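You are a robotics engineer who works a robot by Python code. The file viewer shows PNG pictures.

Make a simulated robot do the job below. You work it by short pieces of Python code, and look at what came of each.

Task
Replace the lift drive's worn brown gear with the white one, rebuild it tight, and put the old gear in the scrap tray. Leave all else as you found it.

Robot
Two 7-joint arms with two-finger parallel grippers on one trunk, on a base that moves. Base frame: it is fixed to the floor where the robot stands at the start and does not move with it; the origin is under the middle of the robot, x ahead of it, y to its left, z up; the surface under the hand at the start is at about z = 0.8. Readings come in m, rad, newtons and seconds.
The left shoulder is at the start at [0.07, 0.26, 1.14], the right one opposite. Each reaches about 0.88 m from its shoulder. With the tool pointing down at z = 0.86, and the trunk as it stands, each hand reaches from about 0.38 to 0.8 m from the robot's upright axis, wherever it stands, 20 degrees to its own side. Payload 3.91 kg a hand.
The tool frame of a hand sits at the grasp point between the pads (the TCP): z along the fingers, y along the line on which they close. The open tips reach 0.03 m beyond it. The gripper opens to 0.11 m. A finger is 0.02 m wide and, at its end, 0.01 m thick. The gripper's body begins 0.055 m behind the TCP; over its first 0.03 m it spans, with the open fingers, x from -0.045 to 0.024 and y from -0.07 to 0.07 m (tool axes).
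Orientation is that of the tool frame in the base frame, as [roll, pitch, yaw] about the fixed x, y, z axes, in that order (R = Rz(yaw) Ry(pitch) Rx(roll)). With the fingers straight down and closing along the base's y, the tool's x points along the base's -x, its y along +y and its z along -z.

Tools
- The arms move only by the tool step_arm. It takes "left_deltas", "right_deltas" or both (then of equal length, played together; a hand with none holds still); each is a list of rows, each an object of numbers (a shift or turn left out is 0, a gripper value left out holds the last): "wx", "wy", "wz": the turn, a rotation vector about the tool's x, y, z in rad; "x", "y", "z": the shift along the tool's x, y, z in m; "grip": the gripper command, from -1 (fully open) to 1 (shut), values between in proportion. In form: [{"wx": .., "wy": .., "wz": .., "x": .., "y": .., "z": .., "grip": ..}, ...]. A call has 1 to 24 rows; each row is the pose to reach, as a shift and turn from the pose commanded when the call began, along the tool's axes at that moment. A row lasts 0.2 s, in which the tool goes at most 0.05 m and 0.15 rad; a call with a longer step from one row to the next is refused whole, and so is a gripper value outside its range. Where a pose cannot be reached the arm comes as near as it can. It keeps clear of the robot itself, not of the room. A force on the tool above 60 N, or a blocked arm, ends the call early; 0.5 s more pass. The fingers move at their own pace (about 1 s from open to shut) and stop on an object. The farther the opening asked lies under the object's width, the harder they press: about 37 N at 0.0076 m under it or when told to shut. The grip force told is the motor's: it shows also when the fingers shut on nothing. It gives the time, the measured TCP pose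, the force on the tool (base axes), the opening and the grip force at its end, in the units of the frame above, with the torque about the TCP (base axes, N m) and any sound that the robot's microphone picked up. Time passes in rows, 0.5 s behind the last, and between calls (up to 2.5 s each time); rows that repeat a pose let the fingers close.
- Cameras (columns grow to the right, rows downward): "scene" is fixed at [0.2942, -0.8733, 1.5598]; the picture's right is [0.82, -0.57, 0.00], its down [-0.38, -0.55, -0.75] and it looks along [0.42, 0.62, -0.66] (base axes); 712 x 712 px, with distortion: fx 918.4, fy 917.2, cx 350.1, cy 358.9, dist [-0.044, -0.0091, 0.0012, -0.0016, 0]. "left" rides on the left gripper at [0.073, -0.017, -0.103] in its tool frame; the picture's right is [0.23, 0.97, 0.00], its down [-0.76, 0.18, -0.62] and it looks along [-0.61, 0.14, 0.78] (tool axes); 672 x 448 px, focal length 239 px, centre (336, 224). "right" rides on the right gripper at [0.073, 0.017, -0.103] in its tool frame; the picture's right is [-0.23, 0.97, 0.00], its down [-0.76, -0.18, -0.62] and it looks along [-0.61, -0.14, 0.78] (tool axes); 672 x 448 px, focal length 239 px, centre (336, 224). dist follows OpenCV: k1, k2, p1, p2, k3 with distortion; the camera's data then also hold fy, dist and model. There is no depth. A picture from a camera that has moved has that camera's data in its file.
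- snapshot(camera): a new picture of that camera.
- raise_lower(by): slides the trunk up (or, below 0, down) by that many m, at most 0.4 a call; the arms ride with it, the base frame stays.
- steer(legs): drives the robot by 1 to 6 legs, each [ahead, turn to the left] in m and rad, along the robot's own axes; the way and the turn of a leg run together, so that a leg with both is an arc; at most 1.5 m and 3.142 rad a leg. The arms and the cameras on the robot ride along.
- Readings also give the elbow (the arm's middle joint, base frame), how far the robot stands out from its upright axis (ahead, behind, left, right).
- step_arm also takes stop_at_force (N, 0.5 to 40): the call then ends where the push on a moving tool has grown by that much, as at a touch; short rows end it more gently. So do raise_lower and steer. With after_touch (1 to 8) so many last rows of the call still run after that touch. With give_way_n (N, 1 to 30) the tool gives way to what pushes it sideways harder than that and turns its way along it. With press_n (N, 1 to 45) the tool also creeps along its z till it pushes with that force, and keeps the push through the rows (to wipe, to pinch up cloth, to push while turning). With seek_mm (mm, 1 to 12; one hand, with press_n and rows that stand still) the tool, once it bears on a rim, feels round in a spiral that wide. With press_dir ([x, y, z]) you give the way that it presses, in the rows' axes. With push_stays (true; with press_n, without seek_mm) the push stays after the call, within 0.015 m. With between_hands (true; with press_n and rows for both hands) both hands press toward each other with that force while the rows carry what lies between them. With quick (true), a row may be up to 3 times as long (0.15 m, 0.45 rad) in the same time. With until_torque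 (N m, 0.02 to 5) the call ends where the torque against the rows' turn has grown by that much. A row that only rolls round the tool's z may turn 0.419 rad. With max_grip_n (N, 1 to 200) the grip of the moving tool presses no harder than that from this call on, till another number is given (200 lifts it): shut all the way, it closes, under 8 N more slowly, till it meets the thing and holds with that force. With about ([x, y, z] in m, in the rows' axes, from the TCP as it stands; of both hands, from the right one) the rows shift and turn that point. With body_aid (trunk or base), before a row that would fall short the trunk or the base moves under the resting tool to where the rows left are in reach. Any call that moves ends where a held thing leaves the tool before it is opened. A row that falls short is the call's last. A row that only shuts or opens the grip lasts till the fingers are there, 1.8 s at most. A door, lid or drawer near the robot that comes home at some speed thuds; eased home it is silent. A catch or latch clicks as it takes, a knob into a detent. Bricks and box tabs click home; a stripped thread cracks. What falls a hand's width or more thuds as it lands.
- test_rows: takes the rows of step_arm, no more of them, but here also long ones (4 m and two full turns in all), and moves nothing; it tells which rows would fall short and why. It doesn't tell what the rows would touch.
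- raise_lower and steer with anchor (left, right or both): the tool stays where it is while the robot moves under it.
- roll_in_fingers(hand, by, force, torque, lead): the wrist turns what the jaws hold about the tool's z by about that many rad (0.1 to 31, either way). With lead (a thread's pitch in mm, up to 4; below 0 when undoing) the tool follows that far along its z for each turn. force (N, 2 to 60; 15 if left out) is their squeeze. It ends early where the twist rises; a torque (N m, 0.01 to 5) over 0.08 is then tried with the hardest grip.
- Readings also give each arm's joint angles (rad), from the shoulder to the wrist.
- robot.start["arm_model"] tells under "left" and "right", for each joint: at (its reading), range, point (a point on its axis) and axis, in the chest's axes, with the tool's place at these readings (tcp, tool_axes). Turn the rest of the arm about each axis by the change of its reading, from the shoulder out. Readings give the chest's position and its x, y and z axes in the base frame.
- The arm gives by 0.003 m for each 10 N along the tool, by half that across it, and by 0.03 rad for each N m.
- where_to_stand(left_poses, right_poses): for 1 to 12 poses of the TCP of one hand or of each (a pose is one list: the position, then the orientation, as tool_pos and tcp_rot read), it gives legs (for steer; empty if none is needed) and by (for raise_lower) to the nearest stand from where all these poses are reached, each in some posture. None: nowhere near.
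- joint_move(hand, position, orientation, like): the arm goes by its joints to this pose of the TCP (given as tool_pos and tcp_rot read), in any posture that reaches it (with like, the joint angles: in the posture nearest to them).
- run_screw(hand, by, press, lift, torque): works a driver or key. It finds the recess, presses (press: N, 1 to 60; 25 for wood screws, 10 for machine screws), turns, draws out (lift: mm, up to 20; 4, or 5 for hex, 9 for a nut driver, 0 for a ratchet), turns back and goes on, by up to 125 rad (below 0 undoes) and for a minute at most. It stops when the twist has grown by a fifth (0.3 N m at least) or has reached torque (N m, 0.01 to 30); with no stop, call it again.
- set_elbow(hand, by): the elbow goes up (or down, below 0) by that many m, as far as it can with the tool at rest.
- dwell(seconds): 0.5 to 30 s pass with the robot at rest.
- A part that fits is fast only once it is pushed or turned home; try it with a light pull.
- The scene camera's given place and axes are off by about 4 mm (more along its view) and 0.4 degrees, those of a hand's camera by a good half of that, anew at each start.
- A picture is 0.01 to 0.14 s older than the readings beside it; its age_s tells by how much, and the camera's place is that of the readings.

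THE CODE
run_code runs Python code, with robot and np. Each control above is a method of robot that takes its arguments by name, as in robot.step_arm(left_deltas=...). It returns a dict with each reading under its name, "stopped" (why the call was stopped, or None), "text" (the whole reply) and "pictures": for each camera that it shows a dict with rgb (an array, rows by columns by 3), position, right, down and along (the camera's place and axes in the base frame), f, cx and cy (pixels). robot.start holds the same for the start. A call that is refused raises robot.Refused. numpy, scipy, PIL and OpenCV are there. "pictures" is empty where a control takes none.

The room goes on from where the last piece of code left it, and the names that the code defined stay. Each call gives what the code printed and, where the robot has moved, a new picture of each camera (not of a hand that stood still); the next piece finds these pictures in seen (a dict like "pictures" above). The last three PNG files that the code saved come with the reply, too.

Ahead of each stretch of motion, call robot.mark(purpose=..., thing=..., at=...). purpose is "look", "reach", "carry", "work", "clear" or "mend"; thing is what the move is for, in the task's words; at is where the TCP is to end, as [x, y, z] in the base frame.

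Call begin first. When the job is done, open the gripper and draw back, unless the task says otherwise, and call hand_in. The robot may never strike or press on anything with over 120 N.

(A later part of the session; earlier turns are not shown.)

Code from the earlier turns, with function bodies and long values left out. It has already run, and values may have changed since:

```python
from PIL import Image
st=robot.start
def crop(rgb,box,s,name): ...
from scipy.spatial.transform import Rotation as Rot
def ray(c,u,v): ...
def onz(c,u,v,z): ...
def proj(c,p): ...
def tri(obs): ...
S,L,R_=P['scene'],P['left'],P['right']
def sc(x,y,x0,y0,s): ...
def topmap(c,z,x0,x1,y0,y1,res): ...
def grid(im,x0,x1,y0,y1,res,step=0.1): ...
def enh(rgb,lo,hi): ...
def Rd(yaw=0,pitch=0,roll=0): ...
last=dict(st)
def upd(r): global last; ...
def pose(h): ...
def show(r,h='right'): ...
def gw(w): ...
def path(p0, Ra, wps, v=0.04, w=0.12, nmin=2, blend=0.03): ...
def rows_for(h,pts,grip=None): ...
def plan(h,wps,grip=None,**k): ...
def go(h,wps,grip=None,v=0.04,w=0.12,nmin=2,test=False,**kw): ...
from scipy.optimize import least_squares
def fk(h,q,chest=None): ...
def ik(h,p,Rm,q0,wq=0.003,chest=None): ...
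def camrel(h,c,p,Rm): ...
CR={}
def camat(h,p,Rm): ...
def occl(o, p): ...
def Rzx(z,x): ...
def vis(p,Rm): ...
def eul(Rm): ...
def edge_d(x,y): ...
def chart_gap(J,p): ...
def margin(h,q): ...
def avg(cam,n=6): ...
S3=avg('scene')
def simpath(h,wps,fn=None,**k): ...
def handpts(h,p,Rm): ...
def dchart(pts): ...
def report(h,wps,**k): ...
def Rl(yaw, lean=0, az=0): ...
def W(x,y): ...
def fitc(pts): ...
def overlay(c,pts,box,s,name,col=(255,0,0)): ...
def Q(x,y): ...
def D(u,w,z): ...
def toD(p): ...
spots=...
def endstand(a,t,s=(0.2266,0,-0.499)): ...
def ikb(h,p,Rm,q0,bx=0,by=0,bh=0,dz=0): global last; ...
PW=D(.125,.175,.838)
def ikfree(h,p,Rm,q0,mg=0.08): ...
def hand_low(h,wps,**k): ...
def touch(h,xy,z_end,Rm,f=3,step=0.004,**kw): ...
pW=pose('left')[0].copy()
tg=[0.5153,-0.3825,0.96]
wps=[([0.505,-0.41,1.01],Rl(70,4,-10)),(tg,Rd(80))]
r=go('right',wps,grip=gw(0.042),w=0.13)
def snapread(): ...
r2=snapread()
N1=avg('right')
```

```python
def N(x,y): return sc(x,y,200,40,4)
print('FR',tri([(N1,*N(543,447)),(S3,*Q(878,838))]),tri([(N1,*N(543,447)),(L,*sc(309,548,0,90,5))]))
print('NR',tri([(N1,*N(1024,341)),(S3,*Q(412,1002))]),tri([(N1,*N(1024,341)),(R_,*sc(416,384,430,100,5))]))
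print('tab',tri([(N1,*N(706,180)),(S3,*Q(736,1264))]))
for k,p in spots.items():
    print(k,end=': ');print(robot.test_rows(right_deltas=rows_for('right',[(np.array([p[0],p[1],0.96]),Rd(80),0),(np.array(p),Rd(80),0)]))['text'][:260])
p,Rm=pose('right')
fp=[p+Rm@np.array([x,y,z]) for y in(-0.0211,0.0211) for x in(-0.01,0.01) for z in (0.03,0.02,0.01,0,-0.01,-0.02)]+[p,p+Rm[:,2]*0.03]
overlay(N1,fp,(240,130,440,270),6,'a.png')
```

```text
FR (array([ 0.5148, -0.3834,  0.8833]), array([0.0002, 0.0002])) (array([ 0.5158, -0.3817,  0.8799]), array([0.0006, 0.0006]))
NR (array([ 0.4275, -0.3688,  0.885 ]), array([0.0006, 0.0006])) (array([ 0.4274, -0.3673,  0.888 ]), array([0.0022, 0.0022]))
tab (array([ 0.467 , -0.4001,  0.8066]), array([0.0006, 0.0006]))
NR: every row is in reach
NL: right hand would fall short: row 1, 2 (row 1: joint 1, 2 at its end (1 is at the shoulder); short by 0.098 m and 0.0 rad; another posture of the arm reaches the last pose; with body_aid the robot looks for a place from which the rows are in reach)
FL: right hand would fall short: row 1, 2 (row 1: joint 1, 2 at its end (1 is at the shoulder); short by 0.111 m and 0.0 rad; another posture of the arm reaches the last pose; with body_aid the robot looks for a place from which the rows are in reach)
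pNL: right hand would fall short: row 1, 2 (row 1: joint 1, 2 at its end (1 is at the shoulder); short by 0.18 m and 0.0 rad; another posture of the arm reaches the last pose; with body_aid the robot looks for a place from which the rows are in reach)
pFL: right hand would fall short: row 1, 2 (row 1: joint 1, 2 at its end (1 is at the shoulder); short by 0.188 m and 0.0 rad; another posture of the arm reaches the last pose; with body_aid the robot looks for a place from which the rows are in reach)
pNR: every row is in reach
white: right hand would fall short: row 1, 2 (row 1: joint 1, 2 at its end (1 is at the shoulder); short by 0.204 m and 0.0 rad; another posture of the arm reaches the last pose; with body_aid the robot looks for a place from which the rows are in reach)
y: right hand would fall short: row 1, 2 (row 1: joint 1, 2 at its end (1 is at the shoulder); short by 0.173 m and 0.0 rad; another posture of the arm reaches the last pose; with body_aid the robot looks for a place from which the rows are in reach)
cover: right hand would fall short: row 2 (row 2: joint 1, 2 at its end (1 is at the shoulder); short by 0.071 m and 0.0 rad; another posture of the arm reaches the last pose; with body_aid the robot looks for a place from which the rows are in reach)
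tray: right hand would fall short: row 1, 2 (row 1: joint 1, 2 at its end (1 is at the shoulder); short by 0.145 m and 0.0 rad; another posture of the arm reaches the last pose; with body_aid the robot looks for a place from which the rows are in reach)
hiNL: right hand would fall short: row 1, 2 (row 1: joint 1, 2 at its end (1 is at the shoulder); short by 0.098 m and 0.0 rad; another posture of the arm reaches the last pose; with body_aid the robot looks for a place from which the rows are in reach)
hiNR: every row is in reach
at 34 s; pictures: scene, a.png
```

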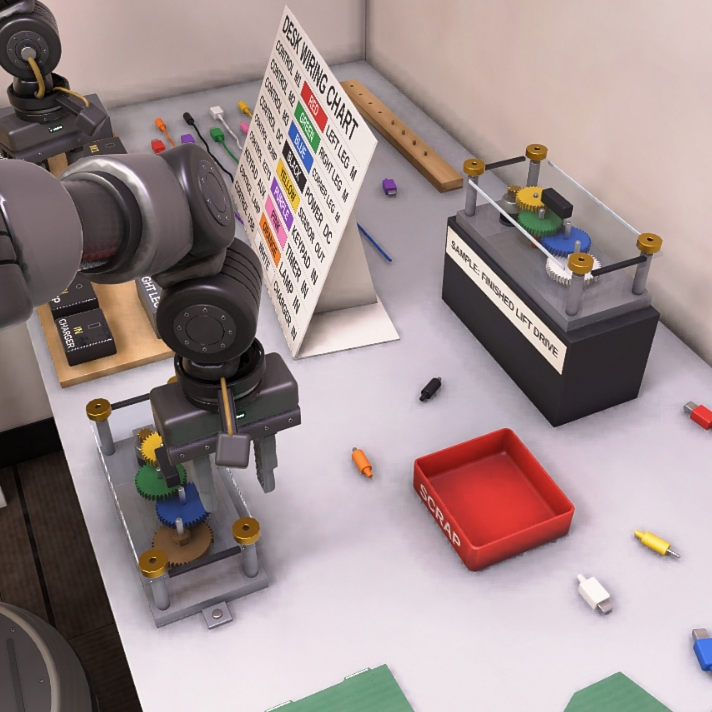

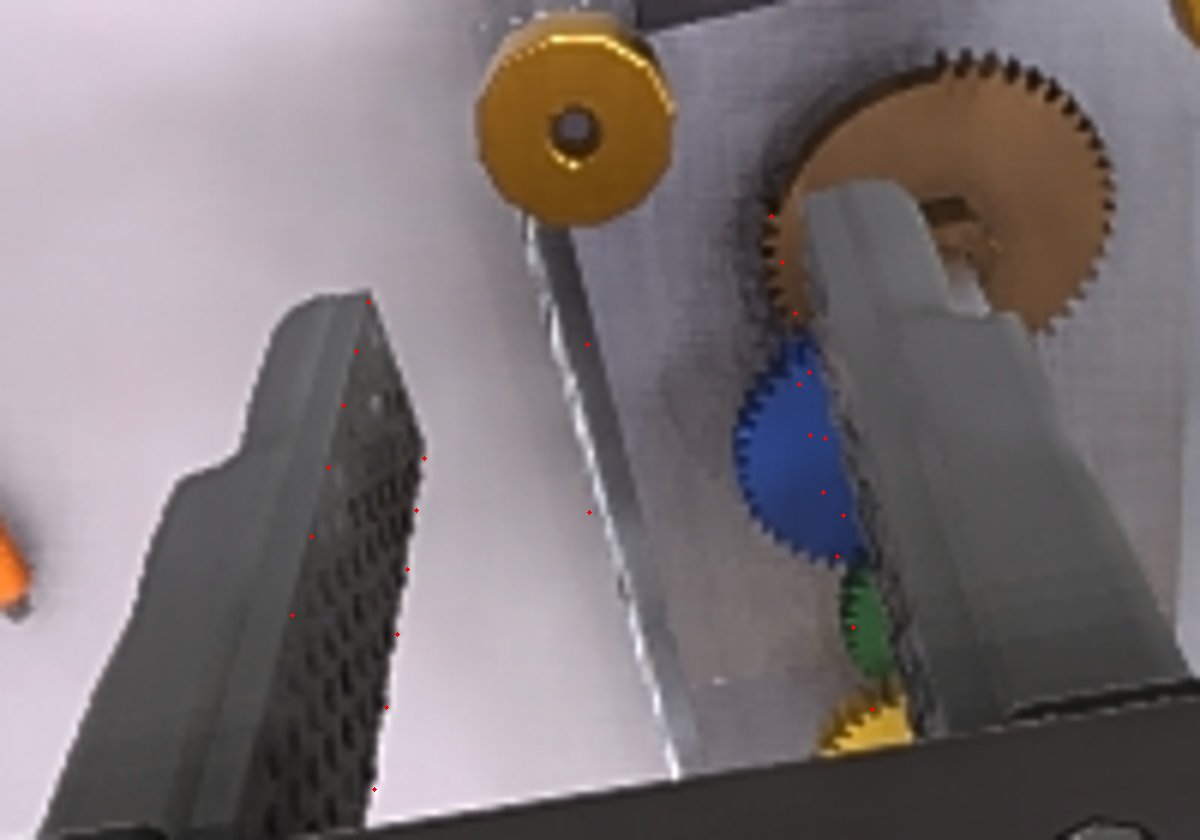

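```python
def tile(ims,cols):
    w=max(i.width for i in ims);h=max(i.height for i in ims);rows=(len(ims)+cols-1)//cols
    T=Image.new('RGB',(w*cols,h*rows))
    for k,i in enumerate(ims): T.paste(i,((k%cols)*w,(k//cols)*h))
    return T
def zoom(c,cx,cy,r,s,gain=None):
    rgb=c['rgb'] if gain is None else enh(c['rgb'],*gain)
    return Image.fromarray(rgb).crop((cx-r,cy-r,cx+r,cy+r)).resize((2*r*s,2*r*s),Image.BICUBIC)
tile([zoom(R_,250,205,25,10),zoom(R_,440,165,25,10),zoom(N1,300,195,25,10),zoom(N1,385,175,25,10)],2).save('a.png')
t,A=camrel('right',N1,*pose('right'));print(t,A)
CT=dict(position=np.array([0.073,0.017,-0.103]),right=CR['right'][1][:,0],down=CR['right'][1][:,1],along=CR['right'][1][:,2],f=239.4,cx=336.,cy=224.)
for w in (0.11,0.0422):
    print(w,proj(CT,[[x,s*w/2,0.03] for s in(-1,1) for x in(0.01,-0.01)]))
```

```text
[ 0.0746  0.0167 -0.1036] [[-0.2278 -0.7614 -0.6071]
 [ 0.9737 -0.1772 -0.1432]
 [ 0.0014 -0.6237  0.7816]]
0.11 [[248.1954 189.4279]
 [261.3011 214.1303]
 [425.5317 151.0675]
 [425.562  181.4663]]
0.0422 [[298.8721 178.4658]
 [308.521  204.7404]
 [366.7376 163.7855]
 [371.4057 192.2355]]
at 34 s; pictures: a.png
```

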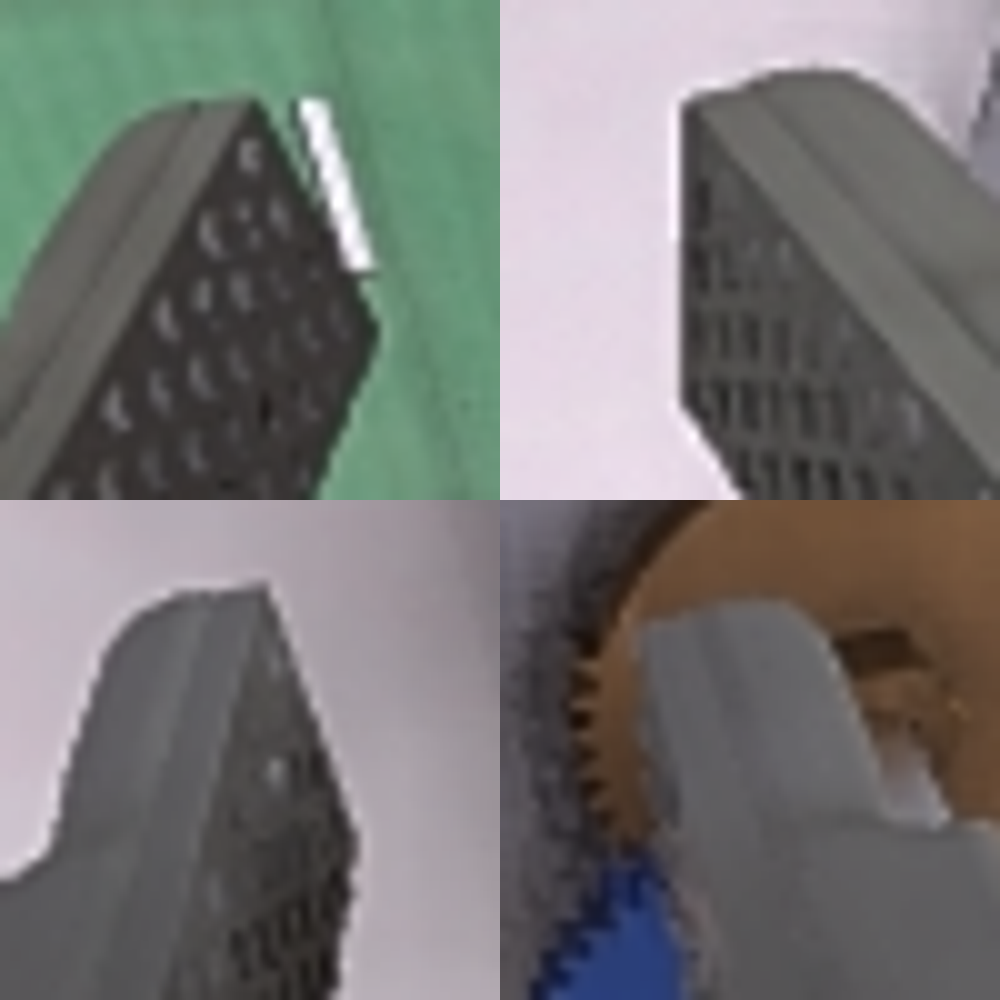

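```python
obs=[(0.11,-1,1,249.7,189.1),(0.11,-1,-1,262.6,212.3),(0.11,1,1,432.7,149.8),(0.11,1,-1,432.7,180.3),(0.0422,-1,1,301.3,177.7),(0.0422,-1,-1,310.5,204.0),(0.0422,1,1,373.5,161.7)]
# nominal mount axes
al=np.array([-0.607,-0.1423,0.7819]);al/=np.linalg.norm(al);rt=np.array([-0.228,0.9737,0]);rt-=al*(rt@al);rt/=np.linalg.norm(rt);dn=np.cross(al,rt)
A0=np.stack([rt,dn,al],1);t0=np.array([0.073,0.0171,-0.103])
def camtool(x):
    A=Rot.from_rotvec(x[3:6]).as_matrix()@A0
    return dict(position=t0+x[:3],right=A[:,0],down=A[:,1],along=A[:,2],f=239.4,cx=336.,cy=224.)
def resf(x):
    c=camtool(x);r=[]
    for w,s,fx,u,v in obs: r+=list((proj(c,[fx*(0.01+x[7]),s*(w+x[6])/2,0.03+x[8]])-[u,v])/0.4)
    return np.r_[r,x[:3]/0.002,x[3:6]/0.004,x[6]/0.004,x[7]/0.0005,x[8]/0.0005]
s=least_squares(resf,np.zeros(9),x_scale=0.001);print(s.x*1000,s.fun[:14])
XC=s.x.copy();CT=camtool(XC)
def camR(rgb,p,Rm):
    return dict(rgb=rgb,position=p+Rm@CT['position'],right=Rm@CT['right'],down=Rm@CT['down'],along=Rm@CT['along'],f=239.4,cx=336.,cy=224.)
def pose_from_pic(c):
    B=np.array([c['right'],c['down'],c['along']]).T; Rm=Rot.from_matrix(B@A0.T).as_matrix(); return c['position']-Rm@t0,Rm
print(pose_from_pic(N1)[0],pose_from_pic(N1)[1][:,2],pose('right')[0],pose('right')[1][:,2],fk('right',last['right_joint angles'])[0])
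cmd=dict(right=(np.array([0.515,-0.3795,0.960]),Rd(80)))
N1c=camR(N1['rgb'],*cmd['right'])
for z in (0.879,0.881,0.883,0.885):
    a=onz(N1c,*N(543,447),z);b=onz(N1c,*N(1024,341),z);print(z,a,b,np.linalg.norm(a-b),np.linalg.norm(onz(N1c,*N(478,447),z)-onz(N1c,*N(610,447),z)))
```

```text
[-0.5367 -2.4944  0.6682  2.3215 -0.0633 -2.2114  2.2945 -0.1816 -0.0418] [ 0.6714 -1.3468  0.3585  1.8781  0.8936 -0.4425 -0.7242 -0.9348 -0.6918  0.0081 -0.377  -0.6079 -0.3056  1.5383]
[ 0.5151 -0.3803  0.9609] [ 0.0041  0.0004 -1.    ] [ 0.5148 -0.3786  0.9603] [ 0.0027  0.0005 -1.    ] [ 0.5149 -0.3794  0.9607]
0.879 [ 0.5175 -0.3815  0.879 ] [ 0.4282 -0.3654  0.879 ] 0.09076056290980096 0.026032469770017788
0.881 [ 0.5172 -0.3822  0.881 ] [ 0.4288 -0.3663  0.881 ] 0.08977043914858635 0.025748476744236266
0.883 [ 0.5169 -0.3829  0.883 ] [ 0.4295 -0.3672  0.883 ] 0.08878031538737169 0.0254644837184546
0.885 [ 0.5165 -0.3837  0.885 ] [ 0.4301 -0.3681  0.885 ] 0.08779019162615707 0.025180490692672957
at 34 s; pictures: none, as the robot has not moved
```

```python
print('bar',tri([(N1c,*N(585,380)),(S3,*Q(838,928))]),tri([(N1c,*N(943,302)),(S3,*Q(492,1053))]))
print('cover corner',tri([(N1c,*N(1070,237)),(S3,*Q(378,1128))]))
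def crow(pts,grip=None):
    p0,Ra=cmd['right']; rows=[]
    for p,Rm,s in pts:
        d=Ra.T@(np.array(p)-p0); wv=Rot.from_matrix(Ra.T@Rm).as_rotvec()
        r=dict(x=float(d[0]),y=float(d[1]),z=float(d[2]),wx=float(wv[0]),wy=float(wv[1]),wz=float(wv[2]))
        if grip is not None: r['grip']=grip
        rows.append(r)
    return rows
LOG=[]
def mv(wps,grip=None,v=0.04,w=0.125,nmin=2,test=False,**kw):
    pts=path(*cmd['right'],wps,v=v,w=w,nmin=nmin); rows=crow(pts,grip)
    assert len(rows)<=24,len(rows)
    t=robot.test_rows(right_deltas=rows)['text']
    if test or not t.startswith('every'):
        print(t)
        if test: return
        raise RuntimeError('not in reach')
    r=upd(robot.step_arm(right_deltas=rows,**kw)); show(r)
    if r['stopped'] is None:
        cmd['right']=(pts[-1][0].copy(),pts[-1][1].copy()); e=pose('right')[0]-cmd['right'][0]; LOG.append((cmd['right'],pose('right')));print('   read-cmd mm',e*1000)
    else:
        cmd['right']=pose('right'); raise RuntimeError('stopped')
    return r
def pic(n=4):
    c=avg('right',n); print('   pic pose-cmd mm',(pose_from_pic(c)[0]-cmd['right'][0])*1000); return camR(c['rgb'],*cmd['right'])
robot.mark(purpose='reach',thing='far right thumb nut',at=[0.5168,-0.3832,0.907])
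r=mv([([0.5168,-0.3832,0.93],Rd(80)),([0.5168,-0.3832,0.909],Rd(80))],v=0.02)
N2=pic(); crop(N2['rgb'],(260,110,440,260),6,'a.png')
```

```text
bar (array([ 0.5051, -0.3856,  0.866 ]), array([0.0013, 0.0013])) (array([ 0.4381, -0.374 ,  0.867 ]), array([0.0005, 0.0005]))
cover corner (array([ 0.4144, -0.3758,  0.8655]), array([0.0006, 0.0006]))
t 34.9 stop None | p [ 0.5163 -0.3861  0.9089] yaw 80.1 z [ 0.0029  0.0015 -1.    ] F [-0.7, 0.0, -0.7] M [0.0, 0.0, 0.0] w 0.0422 gf 0.0
   read-cmd mm [-0.5 -2.9 -0.1]
   pic pose-cmd mm [-0.5411 -4.1267  0.9005]
at 35 s; pictures: scene, right, a.png
```

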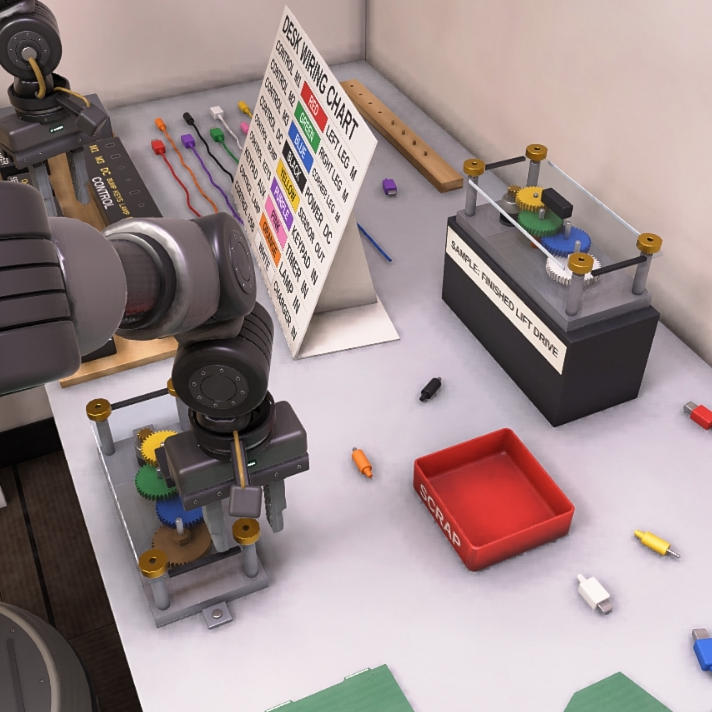

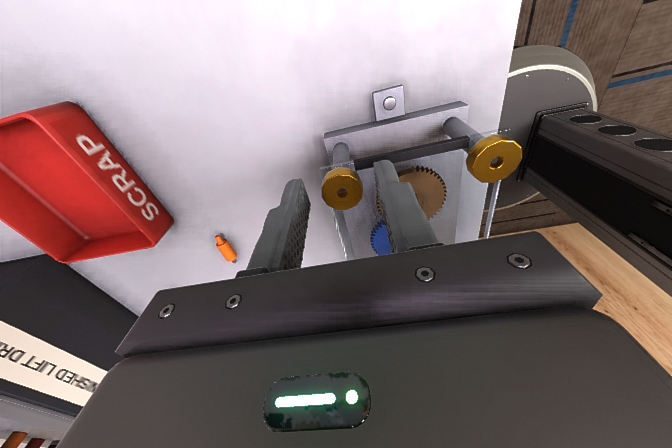

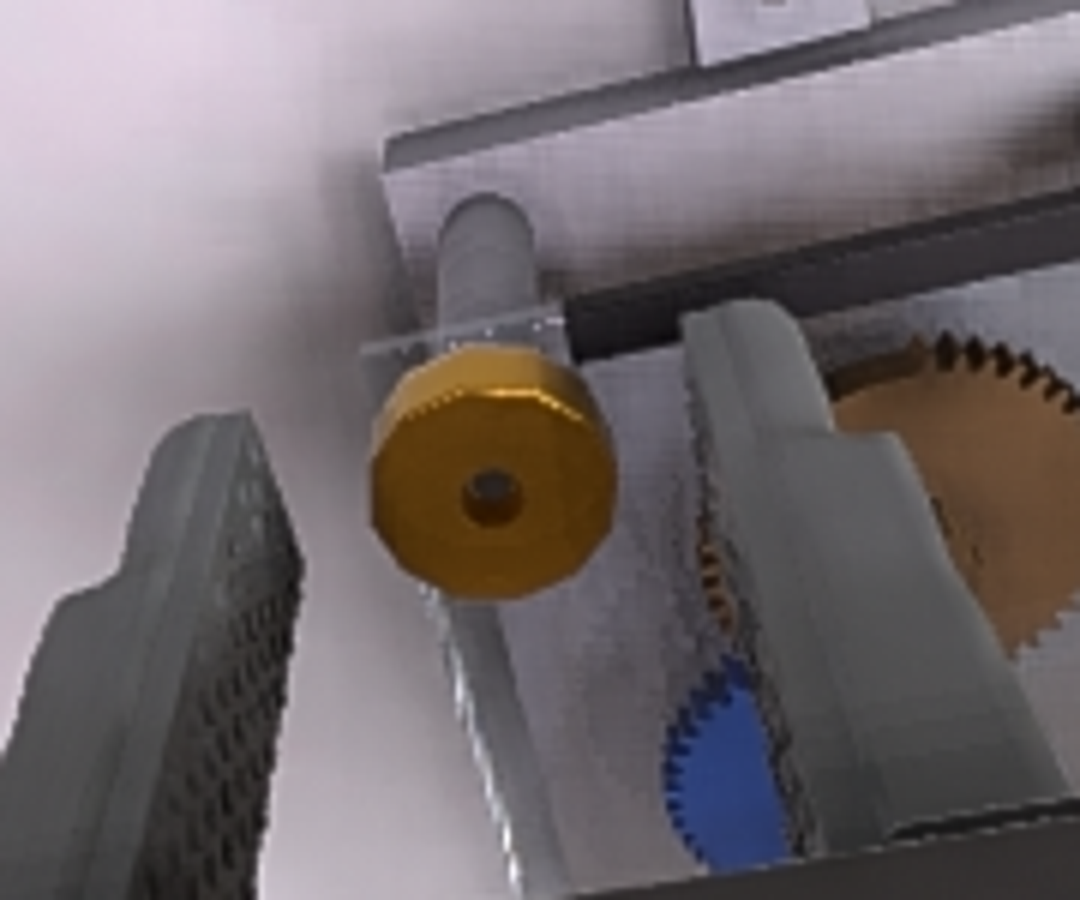

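```python
def nutmask(rgb):
    f=rgb.astype(float);R,G,B=f[...,0],f[...,1],f[...,2]
    return (R-B)/(R+B+10)
tile([zoom(N1,336,152,28,9),zoom(N1,456,124,28,9),zoom(N1,376,86,28,9),zoom(N2,342,189,28,9,(0,170)),zoom(N2,495,160,28,9),zoom(N2,389,104,28,9)],3).save('a.png')
print(fk('right',last['right_joint angles'])[0],last['right_joint angles'])
```

```text
[ 0.5173 -0.385   0.9095] [-0.963, 2.484, 0.67, 1.948, -0.944, 0.264, 1.127]
at 35 s; pictures: a.png
```

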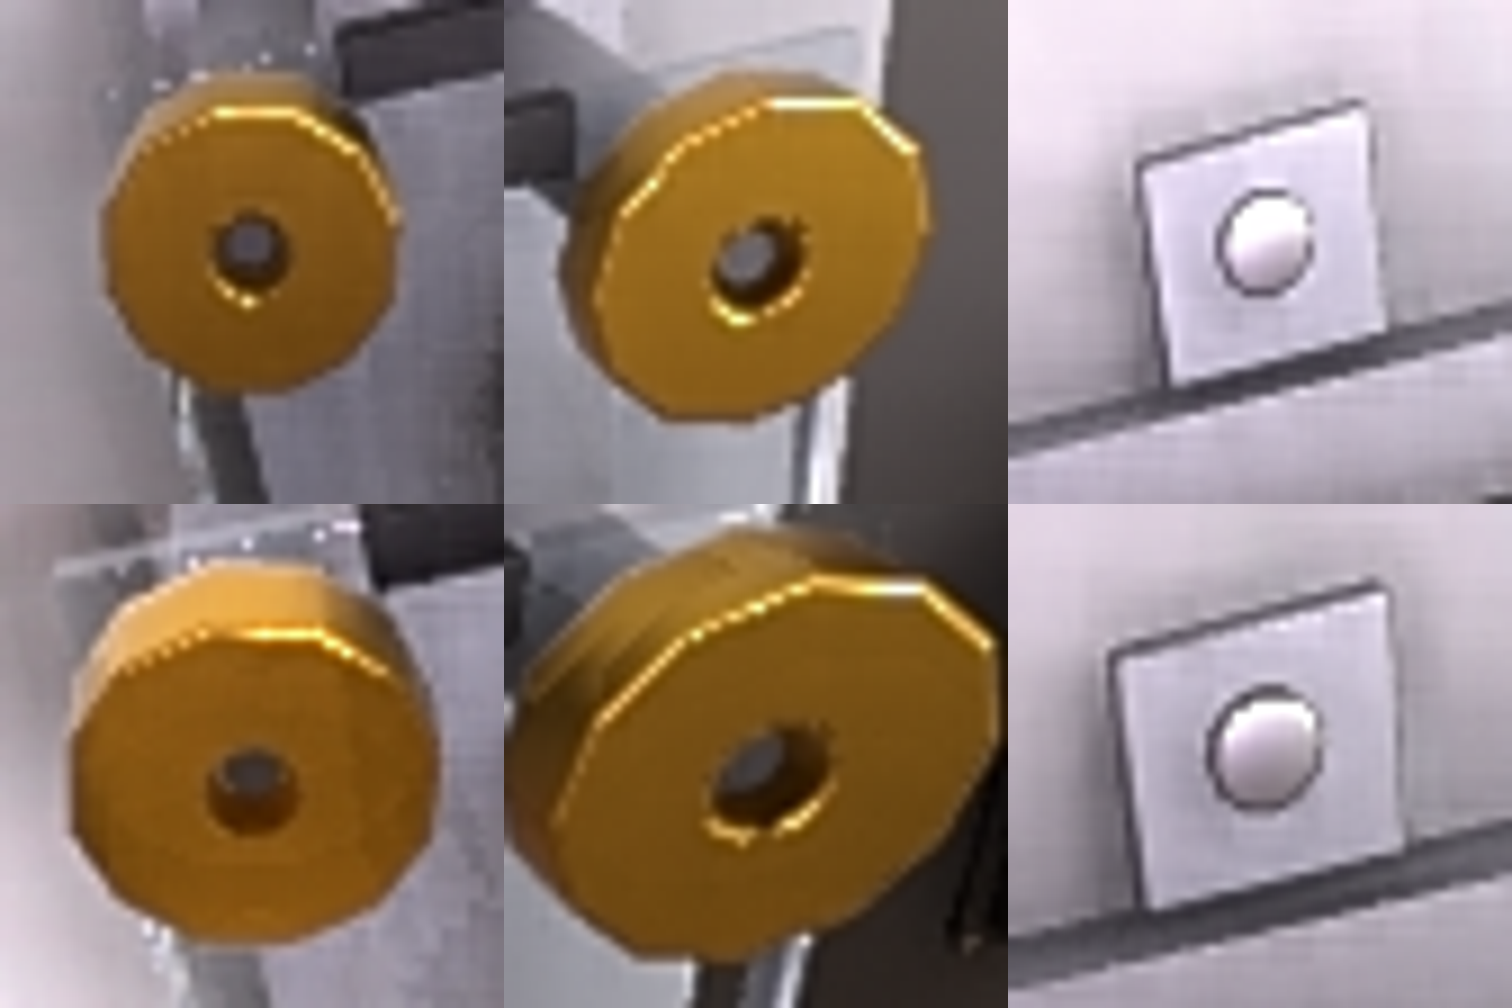

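```python
from scipy.optimize import minimize
from scipy.spatial import ConvexHull
from scipy.ndimage import map_coordinates, gaussian_filter
def prism_pts(c0,r,h,phi,n=12,axis=np.array([0,0,1.]),chamf=0.0):
    a=phi+np.arange(n)*2*np.pi/n
    e1=np.array([1.,0,0]);e1=e1-axis*(e1@axis);e1/=np.linalg.norm(e1);e2=np.cross(axis,e1)
    ring=r*(np.cos(a)[:,None]*e1+np.sin(a)[:,None]*e2)
    return np.vstack([c0+ring,c0+ring-h*axis])
def edge_pts(score,center,r0,r1,n=90,skip=None):
    # radial search for the strongest outward fall of score
    out=[]
    for a in np.arange(n)*2*np.pi/n:
        if skip is not None and skip(np.degrees(a)): continue
        rr=np.arange(r0,r1,0.1);u=center[0]+rr*np.cos(a);v=center[1]+rr*np.sin(a)
        s=map_coordinates(score,[v,u],order=1);g=-(s[10:]-s[:-10]);k=np.argmax(g)
        lo,hi=max(0,k-12),min(len(g),k+13);wg=np.clip(g[lo:hi]-0.4*g[k],0,None)
        rk=(rr[5:-5][lo:hi]*wg).sum()/max(wg.sum(),1e-9)
        out.append((center[0]+rk*np.cos(a),center[1]+rk*np.sin(a),g[k]))
    return np.array(out)
def hull_dist(uv,pts):
    eq=ConvexHull(uv).equations; return (pts@eq[:,:2].T+eq[:,2]).max(1)
def brass(rgb):
    f=gaussian_filter(rgb.astype(float),(0.5,0.5,0)); return -f[...,2]+0.5*f[...,0]   # linear: brass has little blue
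def fitnut(c,p0,r=None,h=0.010,z=None,dbg=None,skip=None):
    p0=np.array(p0,float);uv=proj(c,prism_pts(p0,0.013,h,0));cen=uv.mean(0);rad=np.linalg.norm(uv[ConvexHull(uv).vertices]-cen,axis=1)
    E=edge_pts(brass(c['rgb']),cen,rad.min()*0.7,rad.max()*1.3,skip=skip)
    best=None
    for ph in (0,0.17,0.35):
        def f(x):
            pos=np.array([x[0],x[1],z if z is not None else x[2]]);rr=r if z is None else x[2]
            return hull_dist(proj(c,prism_pts(pos,rr,h,x[3])),E[:,:2])
        s=least_squares(f,[p0[0],p0[1],p0[2] if z is None else 0.013,ph],x_scale=[1e-3,1e-3,1e-3,0.1],loss='cauchy',f_scale=0.3)
        if best is None or s.cost<best.cost: best=s
    x=best.x;pos=np.array([x[0],x[1],z if z is not None else x[2]]);rr=r if z is None else x[2]
    if dbg:
        b=(int(cen[0])-40,int(cen[1])-40,int(cen[0])+40,int(cen[1])+40);overlay(c,np.vstack([prism_pts(pos,rr,h,x[3]),pos]),b,10,dbg)
    return pos,rr,np.degrees(x[3])%30,np.median(np.abs(best.fun))
o1=[(335.4,152.1),(456.2,125.1),(376.3,84.4)];o2=[(341.6,192.4),(496.4,162.4),(388.9,102.7)]
def bf(x):
    FRp=np.r_[x[0:2],x[2]];NRp=np.r_[x[3:5],x[2]];tb=x[5:8]
    c1=camR(None,np.array([0.515,-0.3795,0.960])+x[8:11],Rot.from_rotvec(x[11:14]).as_matrix()@Rd(80))
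    c2=camR(None,np.array([0.5165,-0.386,0.909]),Rot.from_rotvec(x[14:17]).as_matrix()@Rd(80))
    Pn=np.array([FRp,NRp,tb])
    return np.r_[((proj(c1,Pn)-o1)/0.2).ravel(),((proj(c2,Pn)-o2)/0.2).ravel(),x[8:10]/0.002,x[10]/0.0007,x[11:17]/0.003,(np.linalg.norm(FRp-NRp)-0.0884)/0.0005]
s=least_squares(bf,np.r_[0.5168,-0.3832,0.883,0.4295,-0.367,0.467,-0.4,0.805,np.zeros(9)],x_scale=1e-3);print(s.x[:8],s.x[8:]*1000,s.fun)
N2c=camR(N2['rgb'],np.array([0.5165,-0.386,0.909]),Rd(80))
for h in (0.008,0.01):
    print(h,fitnut(N2c,s.x[:3],z=s.x[2],h=h,dbg='a.png'),fitnut(N1c,s.x[:3],z=s.x[2],h=h),fitnut(N2c,np.r_[s.x[3:5],s.x[2]],z=s.x[2],h=h,dbg='b.png'))
```

```text
[ 0.5165 -0.3836  0.8851  0.4295 -0.368   0.4681 -0.3985  0.8013] [-0.2883 -0.4301  0.139   0.7002 -0.4698 -1.2734 -0.8465  0.0446  1.2678] [-0.0889 -0.4297  0.3193  0.2405 -0.3118  0.2285  0.0511  0.3909 -0.2328 -0.2325  0.2623 -0.1914 -0.1441 -0.215   0.1986  0.2334 -0.1566 -0.4245
 -0.2822  0.0149  0.4226 -0.0791]
0.008 (array([ 0.5165, -0.3834,  0.8851]), np.float64(0.01279795471094304), np.float64(19.390103619218912), np.float64(0.10589569377129315)) (array([ 0.5167, -0.3831,  0.8851]), np.float64(0.012676885605979467), np.float64(19.976016160306386), np.float64(0.1843063639300322)) (array([ 0.4299, -0.3682,  0.8851]), np.float64(0.012804201107479657), np.float64(18.600546511798093), np.float64(0.22642619858194735))
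0.01 (array([ 0.5164, -0.3829,  0.8851]), np.float64(0.01245808907847744), np.float64(20.841211104303124), np.float64(0.22119947915798832)) (array([ 0.5168, -0.3829,  0.8851]), np.float64(0.012581044973579194), np.float64(19.592145780867654), np.float64(0.20315047331294522)) (array([ 0.4297, -0.3675,  0.8851]), np.float64(0.012413511505158396), np.float64(23.89620721210602), np.float64(0.3164974125205475))
at 35 s; pictures: a.png, b.png
```

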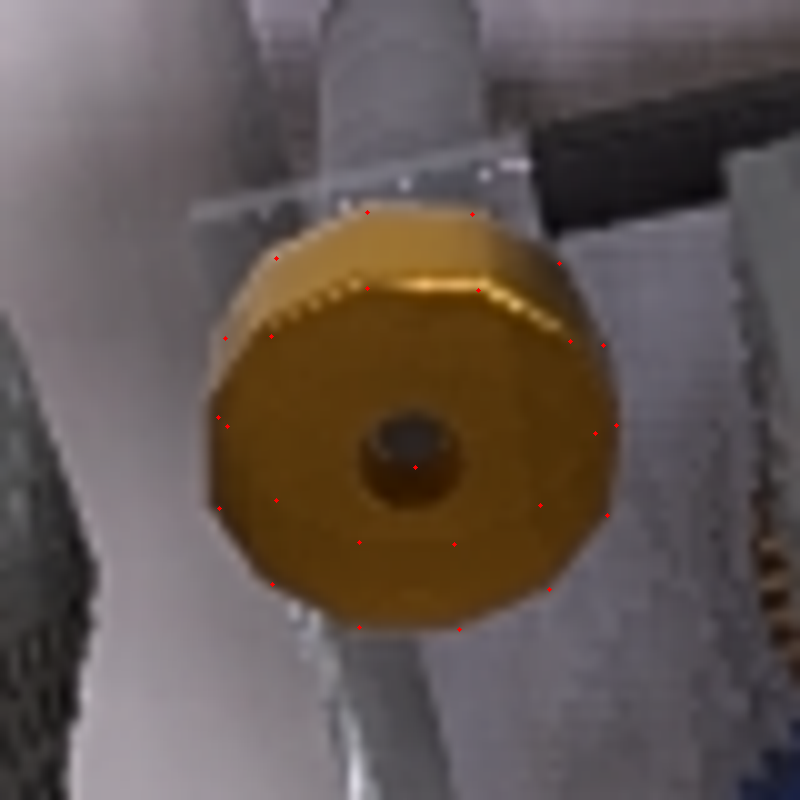

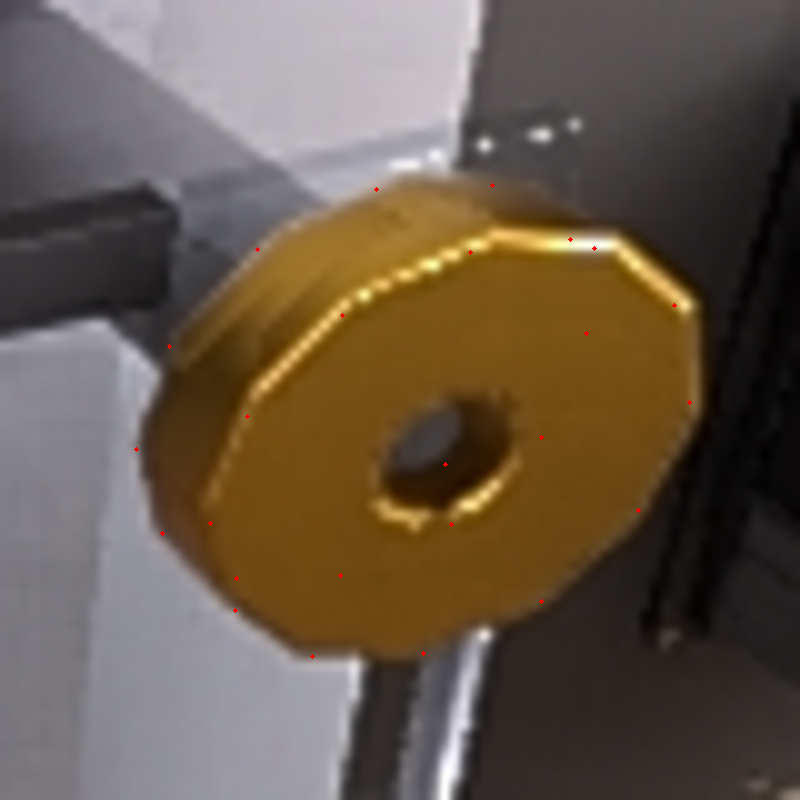

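```python
NR_=0.01285
def relnut(rgb,guess=(0,0,0.021),dbg=None,skip=None,Rm=None):
    # nut's top centre relative to the TCP, base axes
    Rm=cmd['right'][1] if Rm is None else Rm
    c=camR(rgb,np.zeros(3),Rm); pos,_,ph,e=fitnut(c,np.array([guess[0],guess[1],-guess[2]]),r=NR_,h=0.008,dbg=dbg,skip=skip)
    print('   nut rel mm',pos*1000,'phase %.1f err %.2f'%(ph,e)); return pos,ph
d,ph=relnut(N2['rgb'],(0,0.002,0.024))
p=cmd['right'][0]+[d[0],d[1],-0.004]
r=mv([(p,Rd(65))],grip=gw(0.034))
N3=pic(); d,ph=relnut(N3['rgb'],dbg='a.png')
```

```text
nut rel mm [  0.0523   2.8275 -24.3442] phase 19.6 err 0.11
t 36.2 stop None | p [ 0.5172 -0.3825  0.9053] yaw 65.0 z [ 0.0028 -0.0002 -1.    ] F [0.3, -0.3, -0.2] M [0.03, -0.02, -0.01] w 0.0342 gf 0.1
   read-cmd mm [ 0.3477 -2.1275  0.3   ]
   pic pose-cmd mm [ 0.9345 -2.73   -0.868 ]
   nut rel mm [ -0.4363   0.0269 -20.8881] phase 20.1 err 0.14
at 36 s; pictures: scene, right, a.png
```

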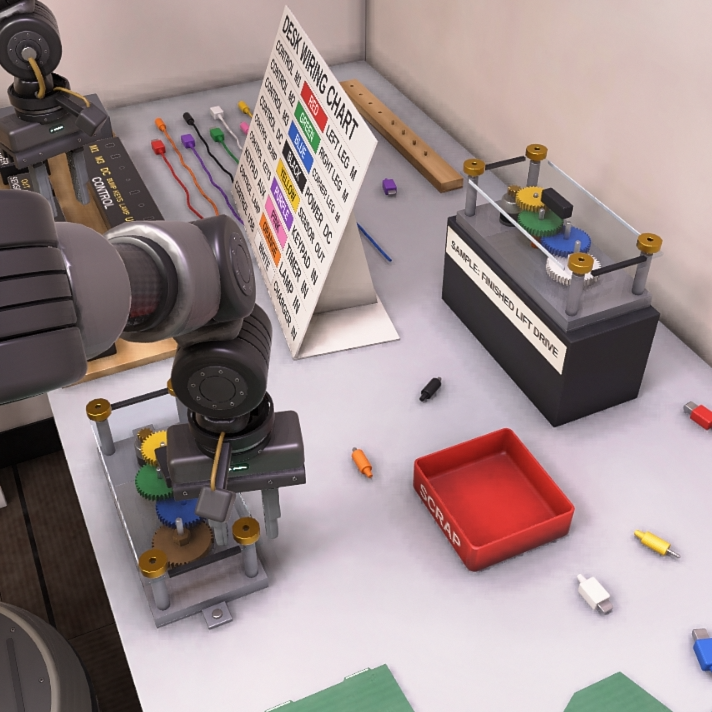

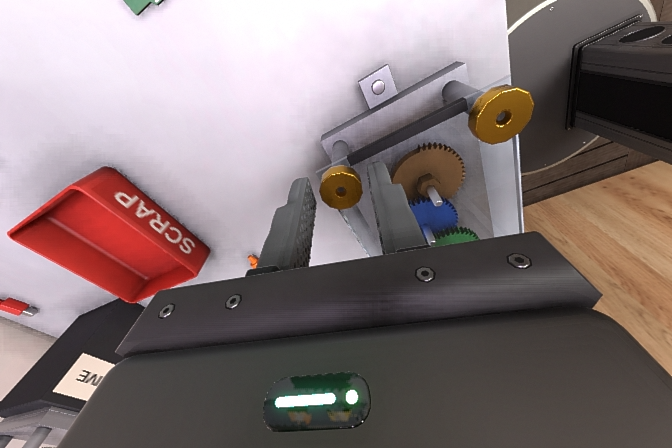

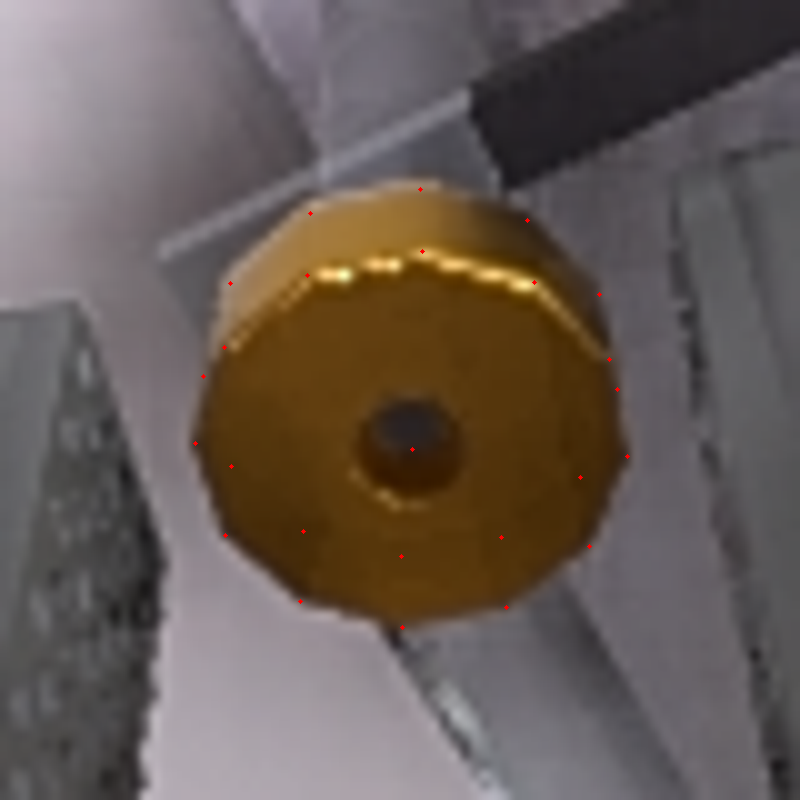

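```python
cmd['right']=(cmd['right'][0]+[0.0005,-0.0026,0],cmd['right'][1])
robot.mark(purpose='work',thing='far right thumb nut',at=[float(a) for a in cmd['right'][0]])
r=upd(robot.step_arm(right_deltas=[dict(grip=1)],max_grip_n=200));show(r)
p=cmd['right'][0]
for yw in (67,70,78):
    r=mv([(p,Rd(yw))],w=0.03,nmin=3)
    print(last['right_joint angles'][6])
```

```text
t 37.0 stop None | p [ 0.5168 -0.3823  0.9049] yaw 65.0 z [ 0.0019  0.0002 -1.    ] F [-2.0, 0.4, -0.2] M [0.08, 0.05, -0.07] w 0.0239 gf 36.5
t 37.8 stop None | p [ 0.5168 -0.3823  0.9049] yaw 66.6 z [ 0.0036  0.0017 -1.    ] F [-1.1, 1.8, 0.6] M [0.0, -0.09, -0.11] w 0.0239 gf 37.3
   read-cmd mm [-0.5523  0.6725 -0.1   ]
1.367
t 38.8 stop None | p [ 0.5168 -0.3823  0.9049] yaw 70.0 z [ 0.0019  0.0036 -1.    ] F [0.1, 3.0, -0.4] M [0.04, -0.06, -0.09] w 0.0239 gf 36.7
   read-cmd mm [-0.5523  0.6725 -0.1   ]
1.309
t 40.8 stop None | p [ 0.5168 -0.3823  0.9049] yaw 77.8 z [ 0.0006 -0.0001 -1.    ] F [-0.9, 1.1, -2.1] M [0.0, -0.02, 0.01] w 0.0239 gf 36.4
   read-cmd mm [-0.5523  0.6725 -0.1   ]
1.169
at 41 s; pictures: scene, right
```

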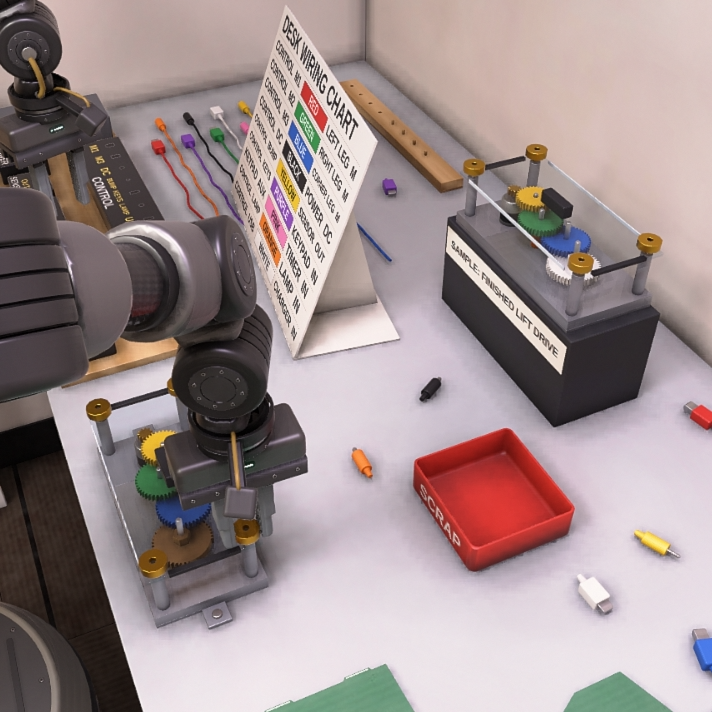

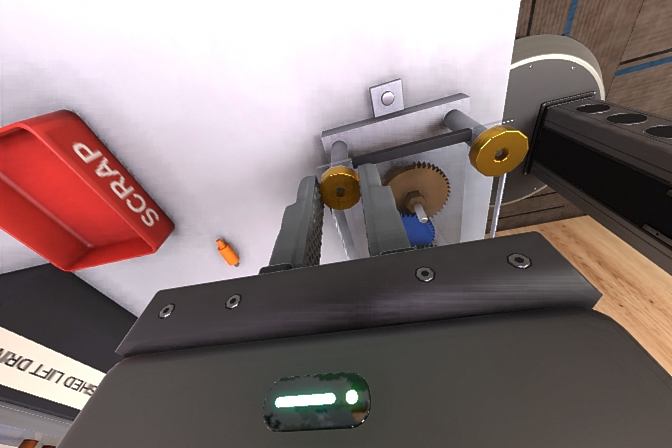

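```python
r=upd(robot.roll_in_fingers(hand='right',by=-31,lead=-1.0,force=15));print(r['text'])
```

```text
time_s: 102.4
left_tool_pos: [0.5639, 0.1464, 0.9715]
left_tcp_rot: [-3.141, -0.001, -1.441]
left_contact_force: [0.1, 0.9, -0.5]
left_mean force: [-0.05, 0.12, -0.11]
left_moment: [0.02, 0.0, -0.05]
left_grip_width: 0.0347
left_finger_force: 0.1
left_joint angles: [2.091, 0.503, -1.93, 2.189, -1.227, 0.312, -1.15]
left_elbow: [0.5536, 0.3775, 1.3009]
right_tool_pos: [0.5175, -0.3824, 0.9067]
right_tcp_rot: [3.138, -0.005, 2.048]
right_contact_force: [0.8, -0.1, -0.2]
right_mean force: [-0.09, -0.02, 0.17]
right_moment: [-0.01, 0.0, -0.01]
right_grip_width: 0.0388
right_finger_force: 0.0
right_joint angles: [-0.897, 2.567, 0.508, 1.958, -0.78, 0.298, -2.625]
right_elbow: [0.3427, -0.4659, 1.3206]
trunk travel left (down, up): [-0.647, 0.293]
robot x, y, heading: [0.0999, 0.0478, -0.202]
stands out: [0.553, 0.284, 0.49, 0.534]
chest position: [0.1016, 0.0454, 1.139]
chest axes: [[0.9792, -0.2028, -0.0002], [0.2028, 0.9792, 0.0], [0.0002, -0.0001, 1.0]]
fingers rolled: -16.406
strokes: 6
at 102 s; pictures: scene, right
```

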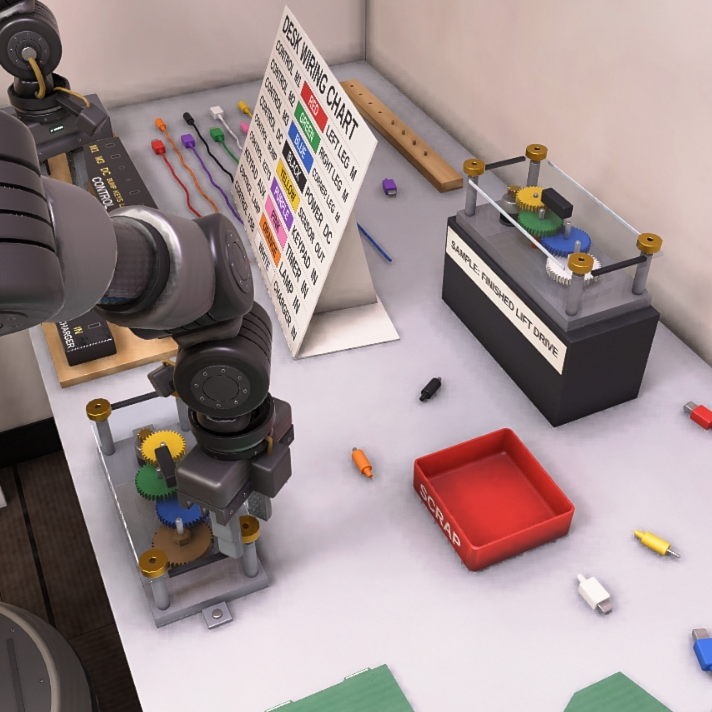

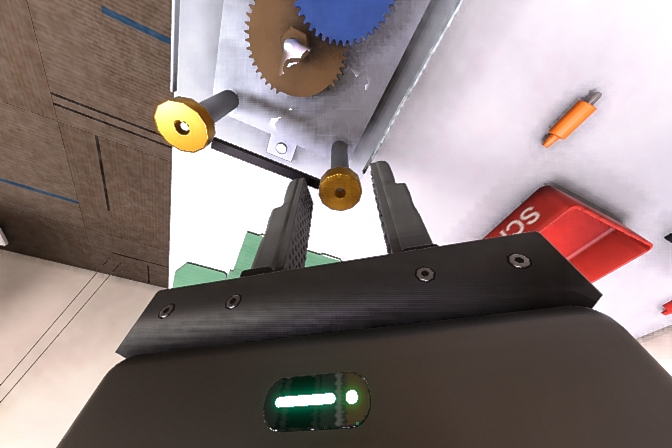

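```python
print(r['stopped'],[k for k in r if k not in st])
pp,Rm=pose('right'); yaw=np.degrees(np.arctan2(-Rm[0,1],Rm[1,1]))%360;print(yaw)
cmd['right']=(np.array([cmd['right'][0][0],cmd['right'][0][1],0.905+0.0026]),Rd(yaw))
N4=pic(); d,ph=relnut(N4['rgb'],dbg='a.png')
c0=camR(N4['rgb'],np.zeros(3),cmd['right'][1])
print('NR rel',fitnut(c0,np.array([-0.087,0.0156,-0.023]),r=NR_,h=0.008,dbg='b.png'))
print('NR rel in N3',fitnut(camR(N3['rgb'],np.zeros(3),Rd(65)),np.array([-0.087,0.0156,-0.021]),r=NR_,h=0.008))
S5=avg('scene',4); tile([zoom(S3,246,535,30,8),zoom(S5,246,535,30,8)],2).save('c.png')
```

```text
None ['left_mean force', 'right_mean force', 'fingers rolled', 'strokes']
297.34072722321326
   pic pose-cmd mm [-0.0641 -1.1955 -0.6419]
   nut rel mm [ -0.416    0.6478 -18.9053] phase 18.0 err 0.13
NR rel (array([-0.0856,  0.017 , -0.0192]), 0.01285, np.float64(20.041564718187466), np.float64(0.19529080716809588))
NR rel in N3 (array([-0.087 ,  0.0146, -0.0193]), 0.01285, np.float64(20.129369932691624), np.float64(0.21306086037105842))
at 102 s; pictures: a.png, b.png, c.png
```

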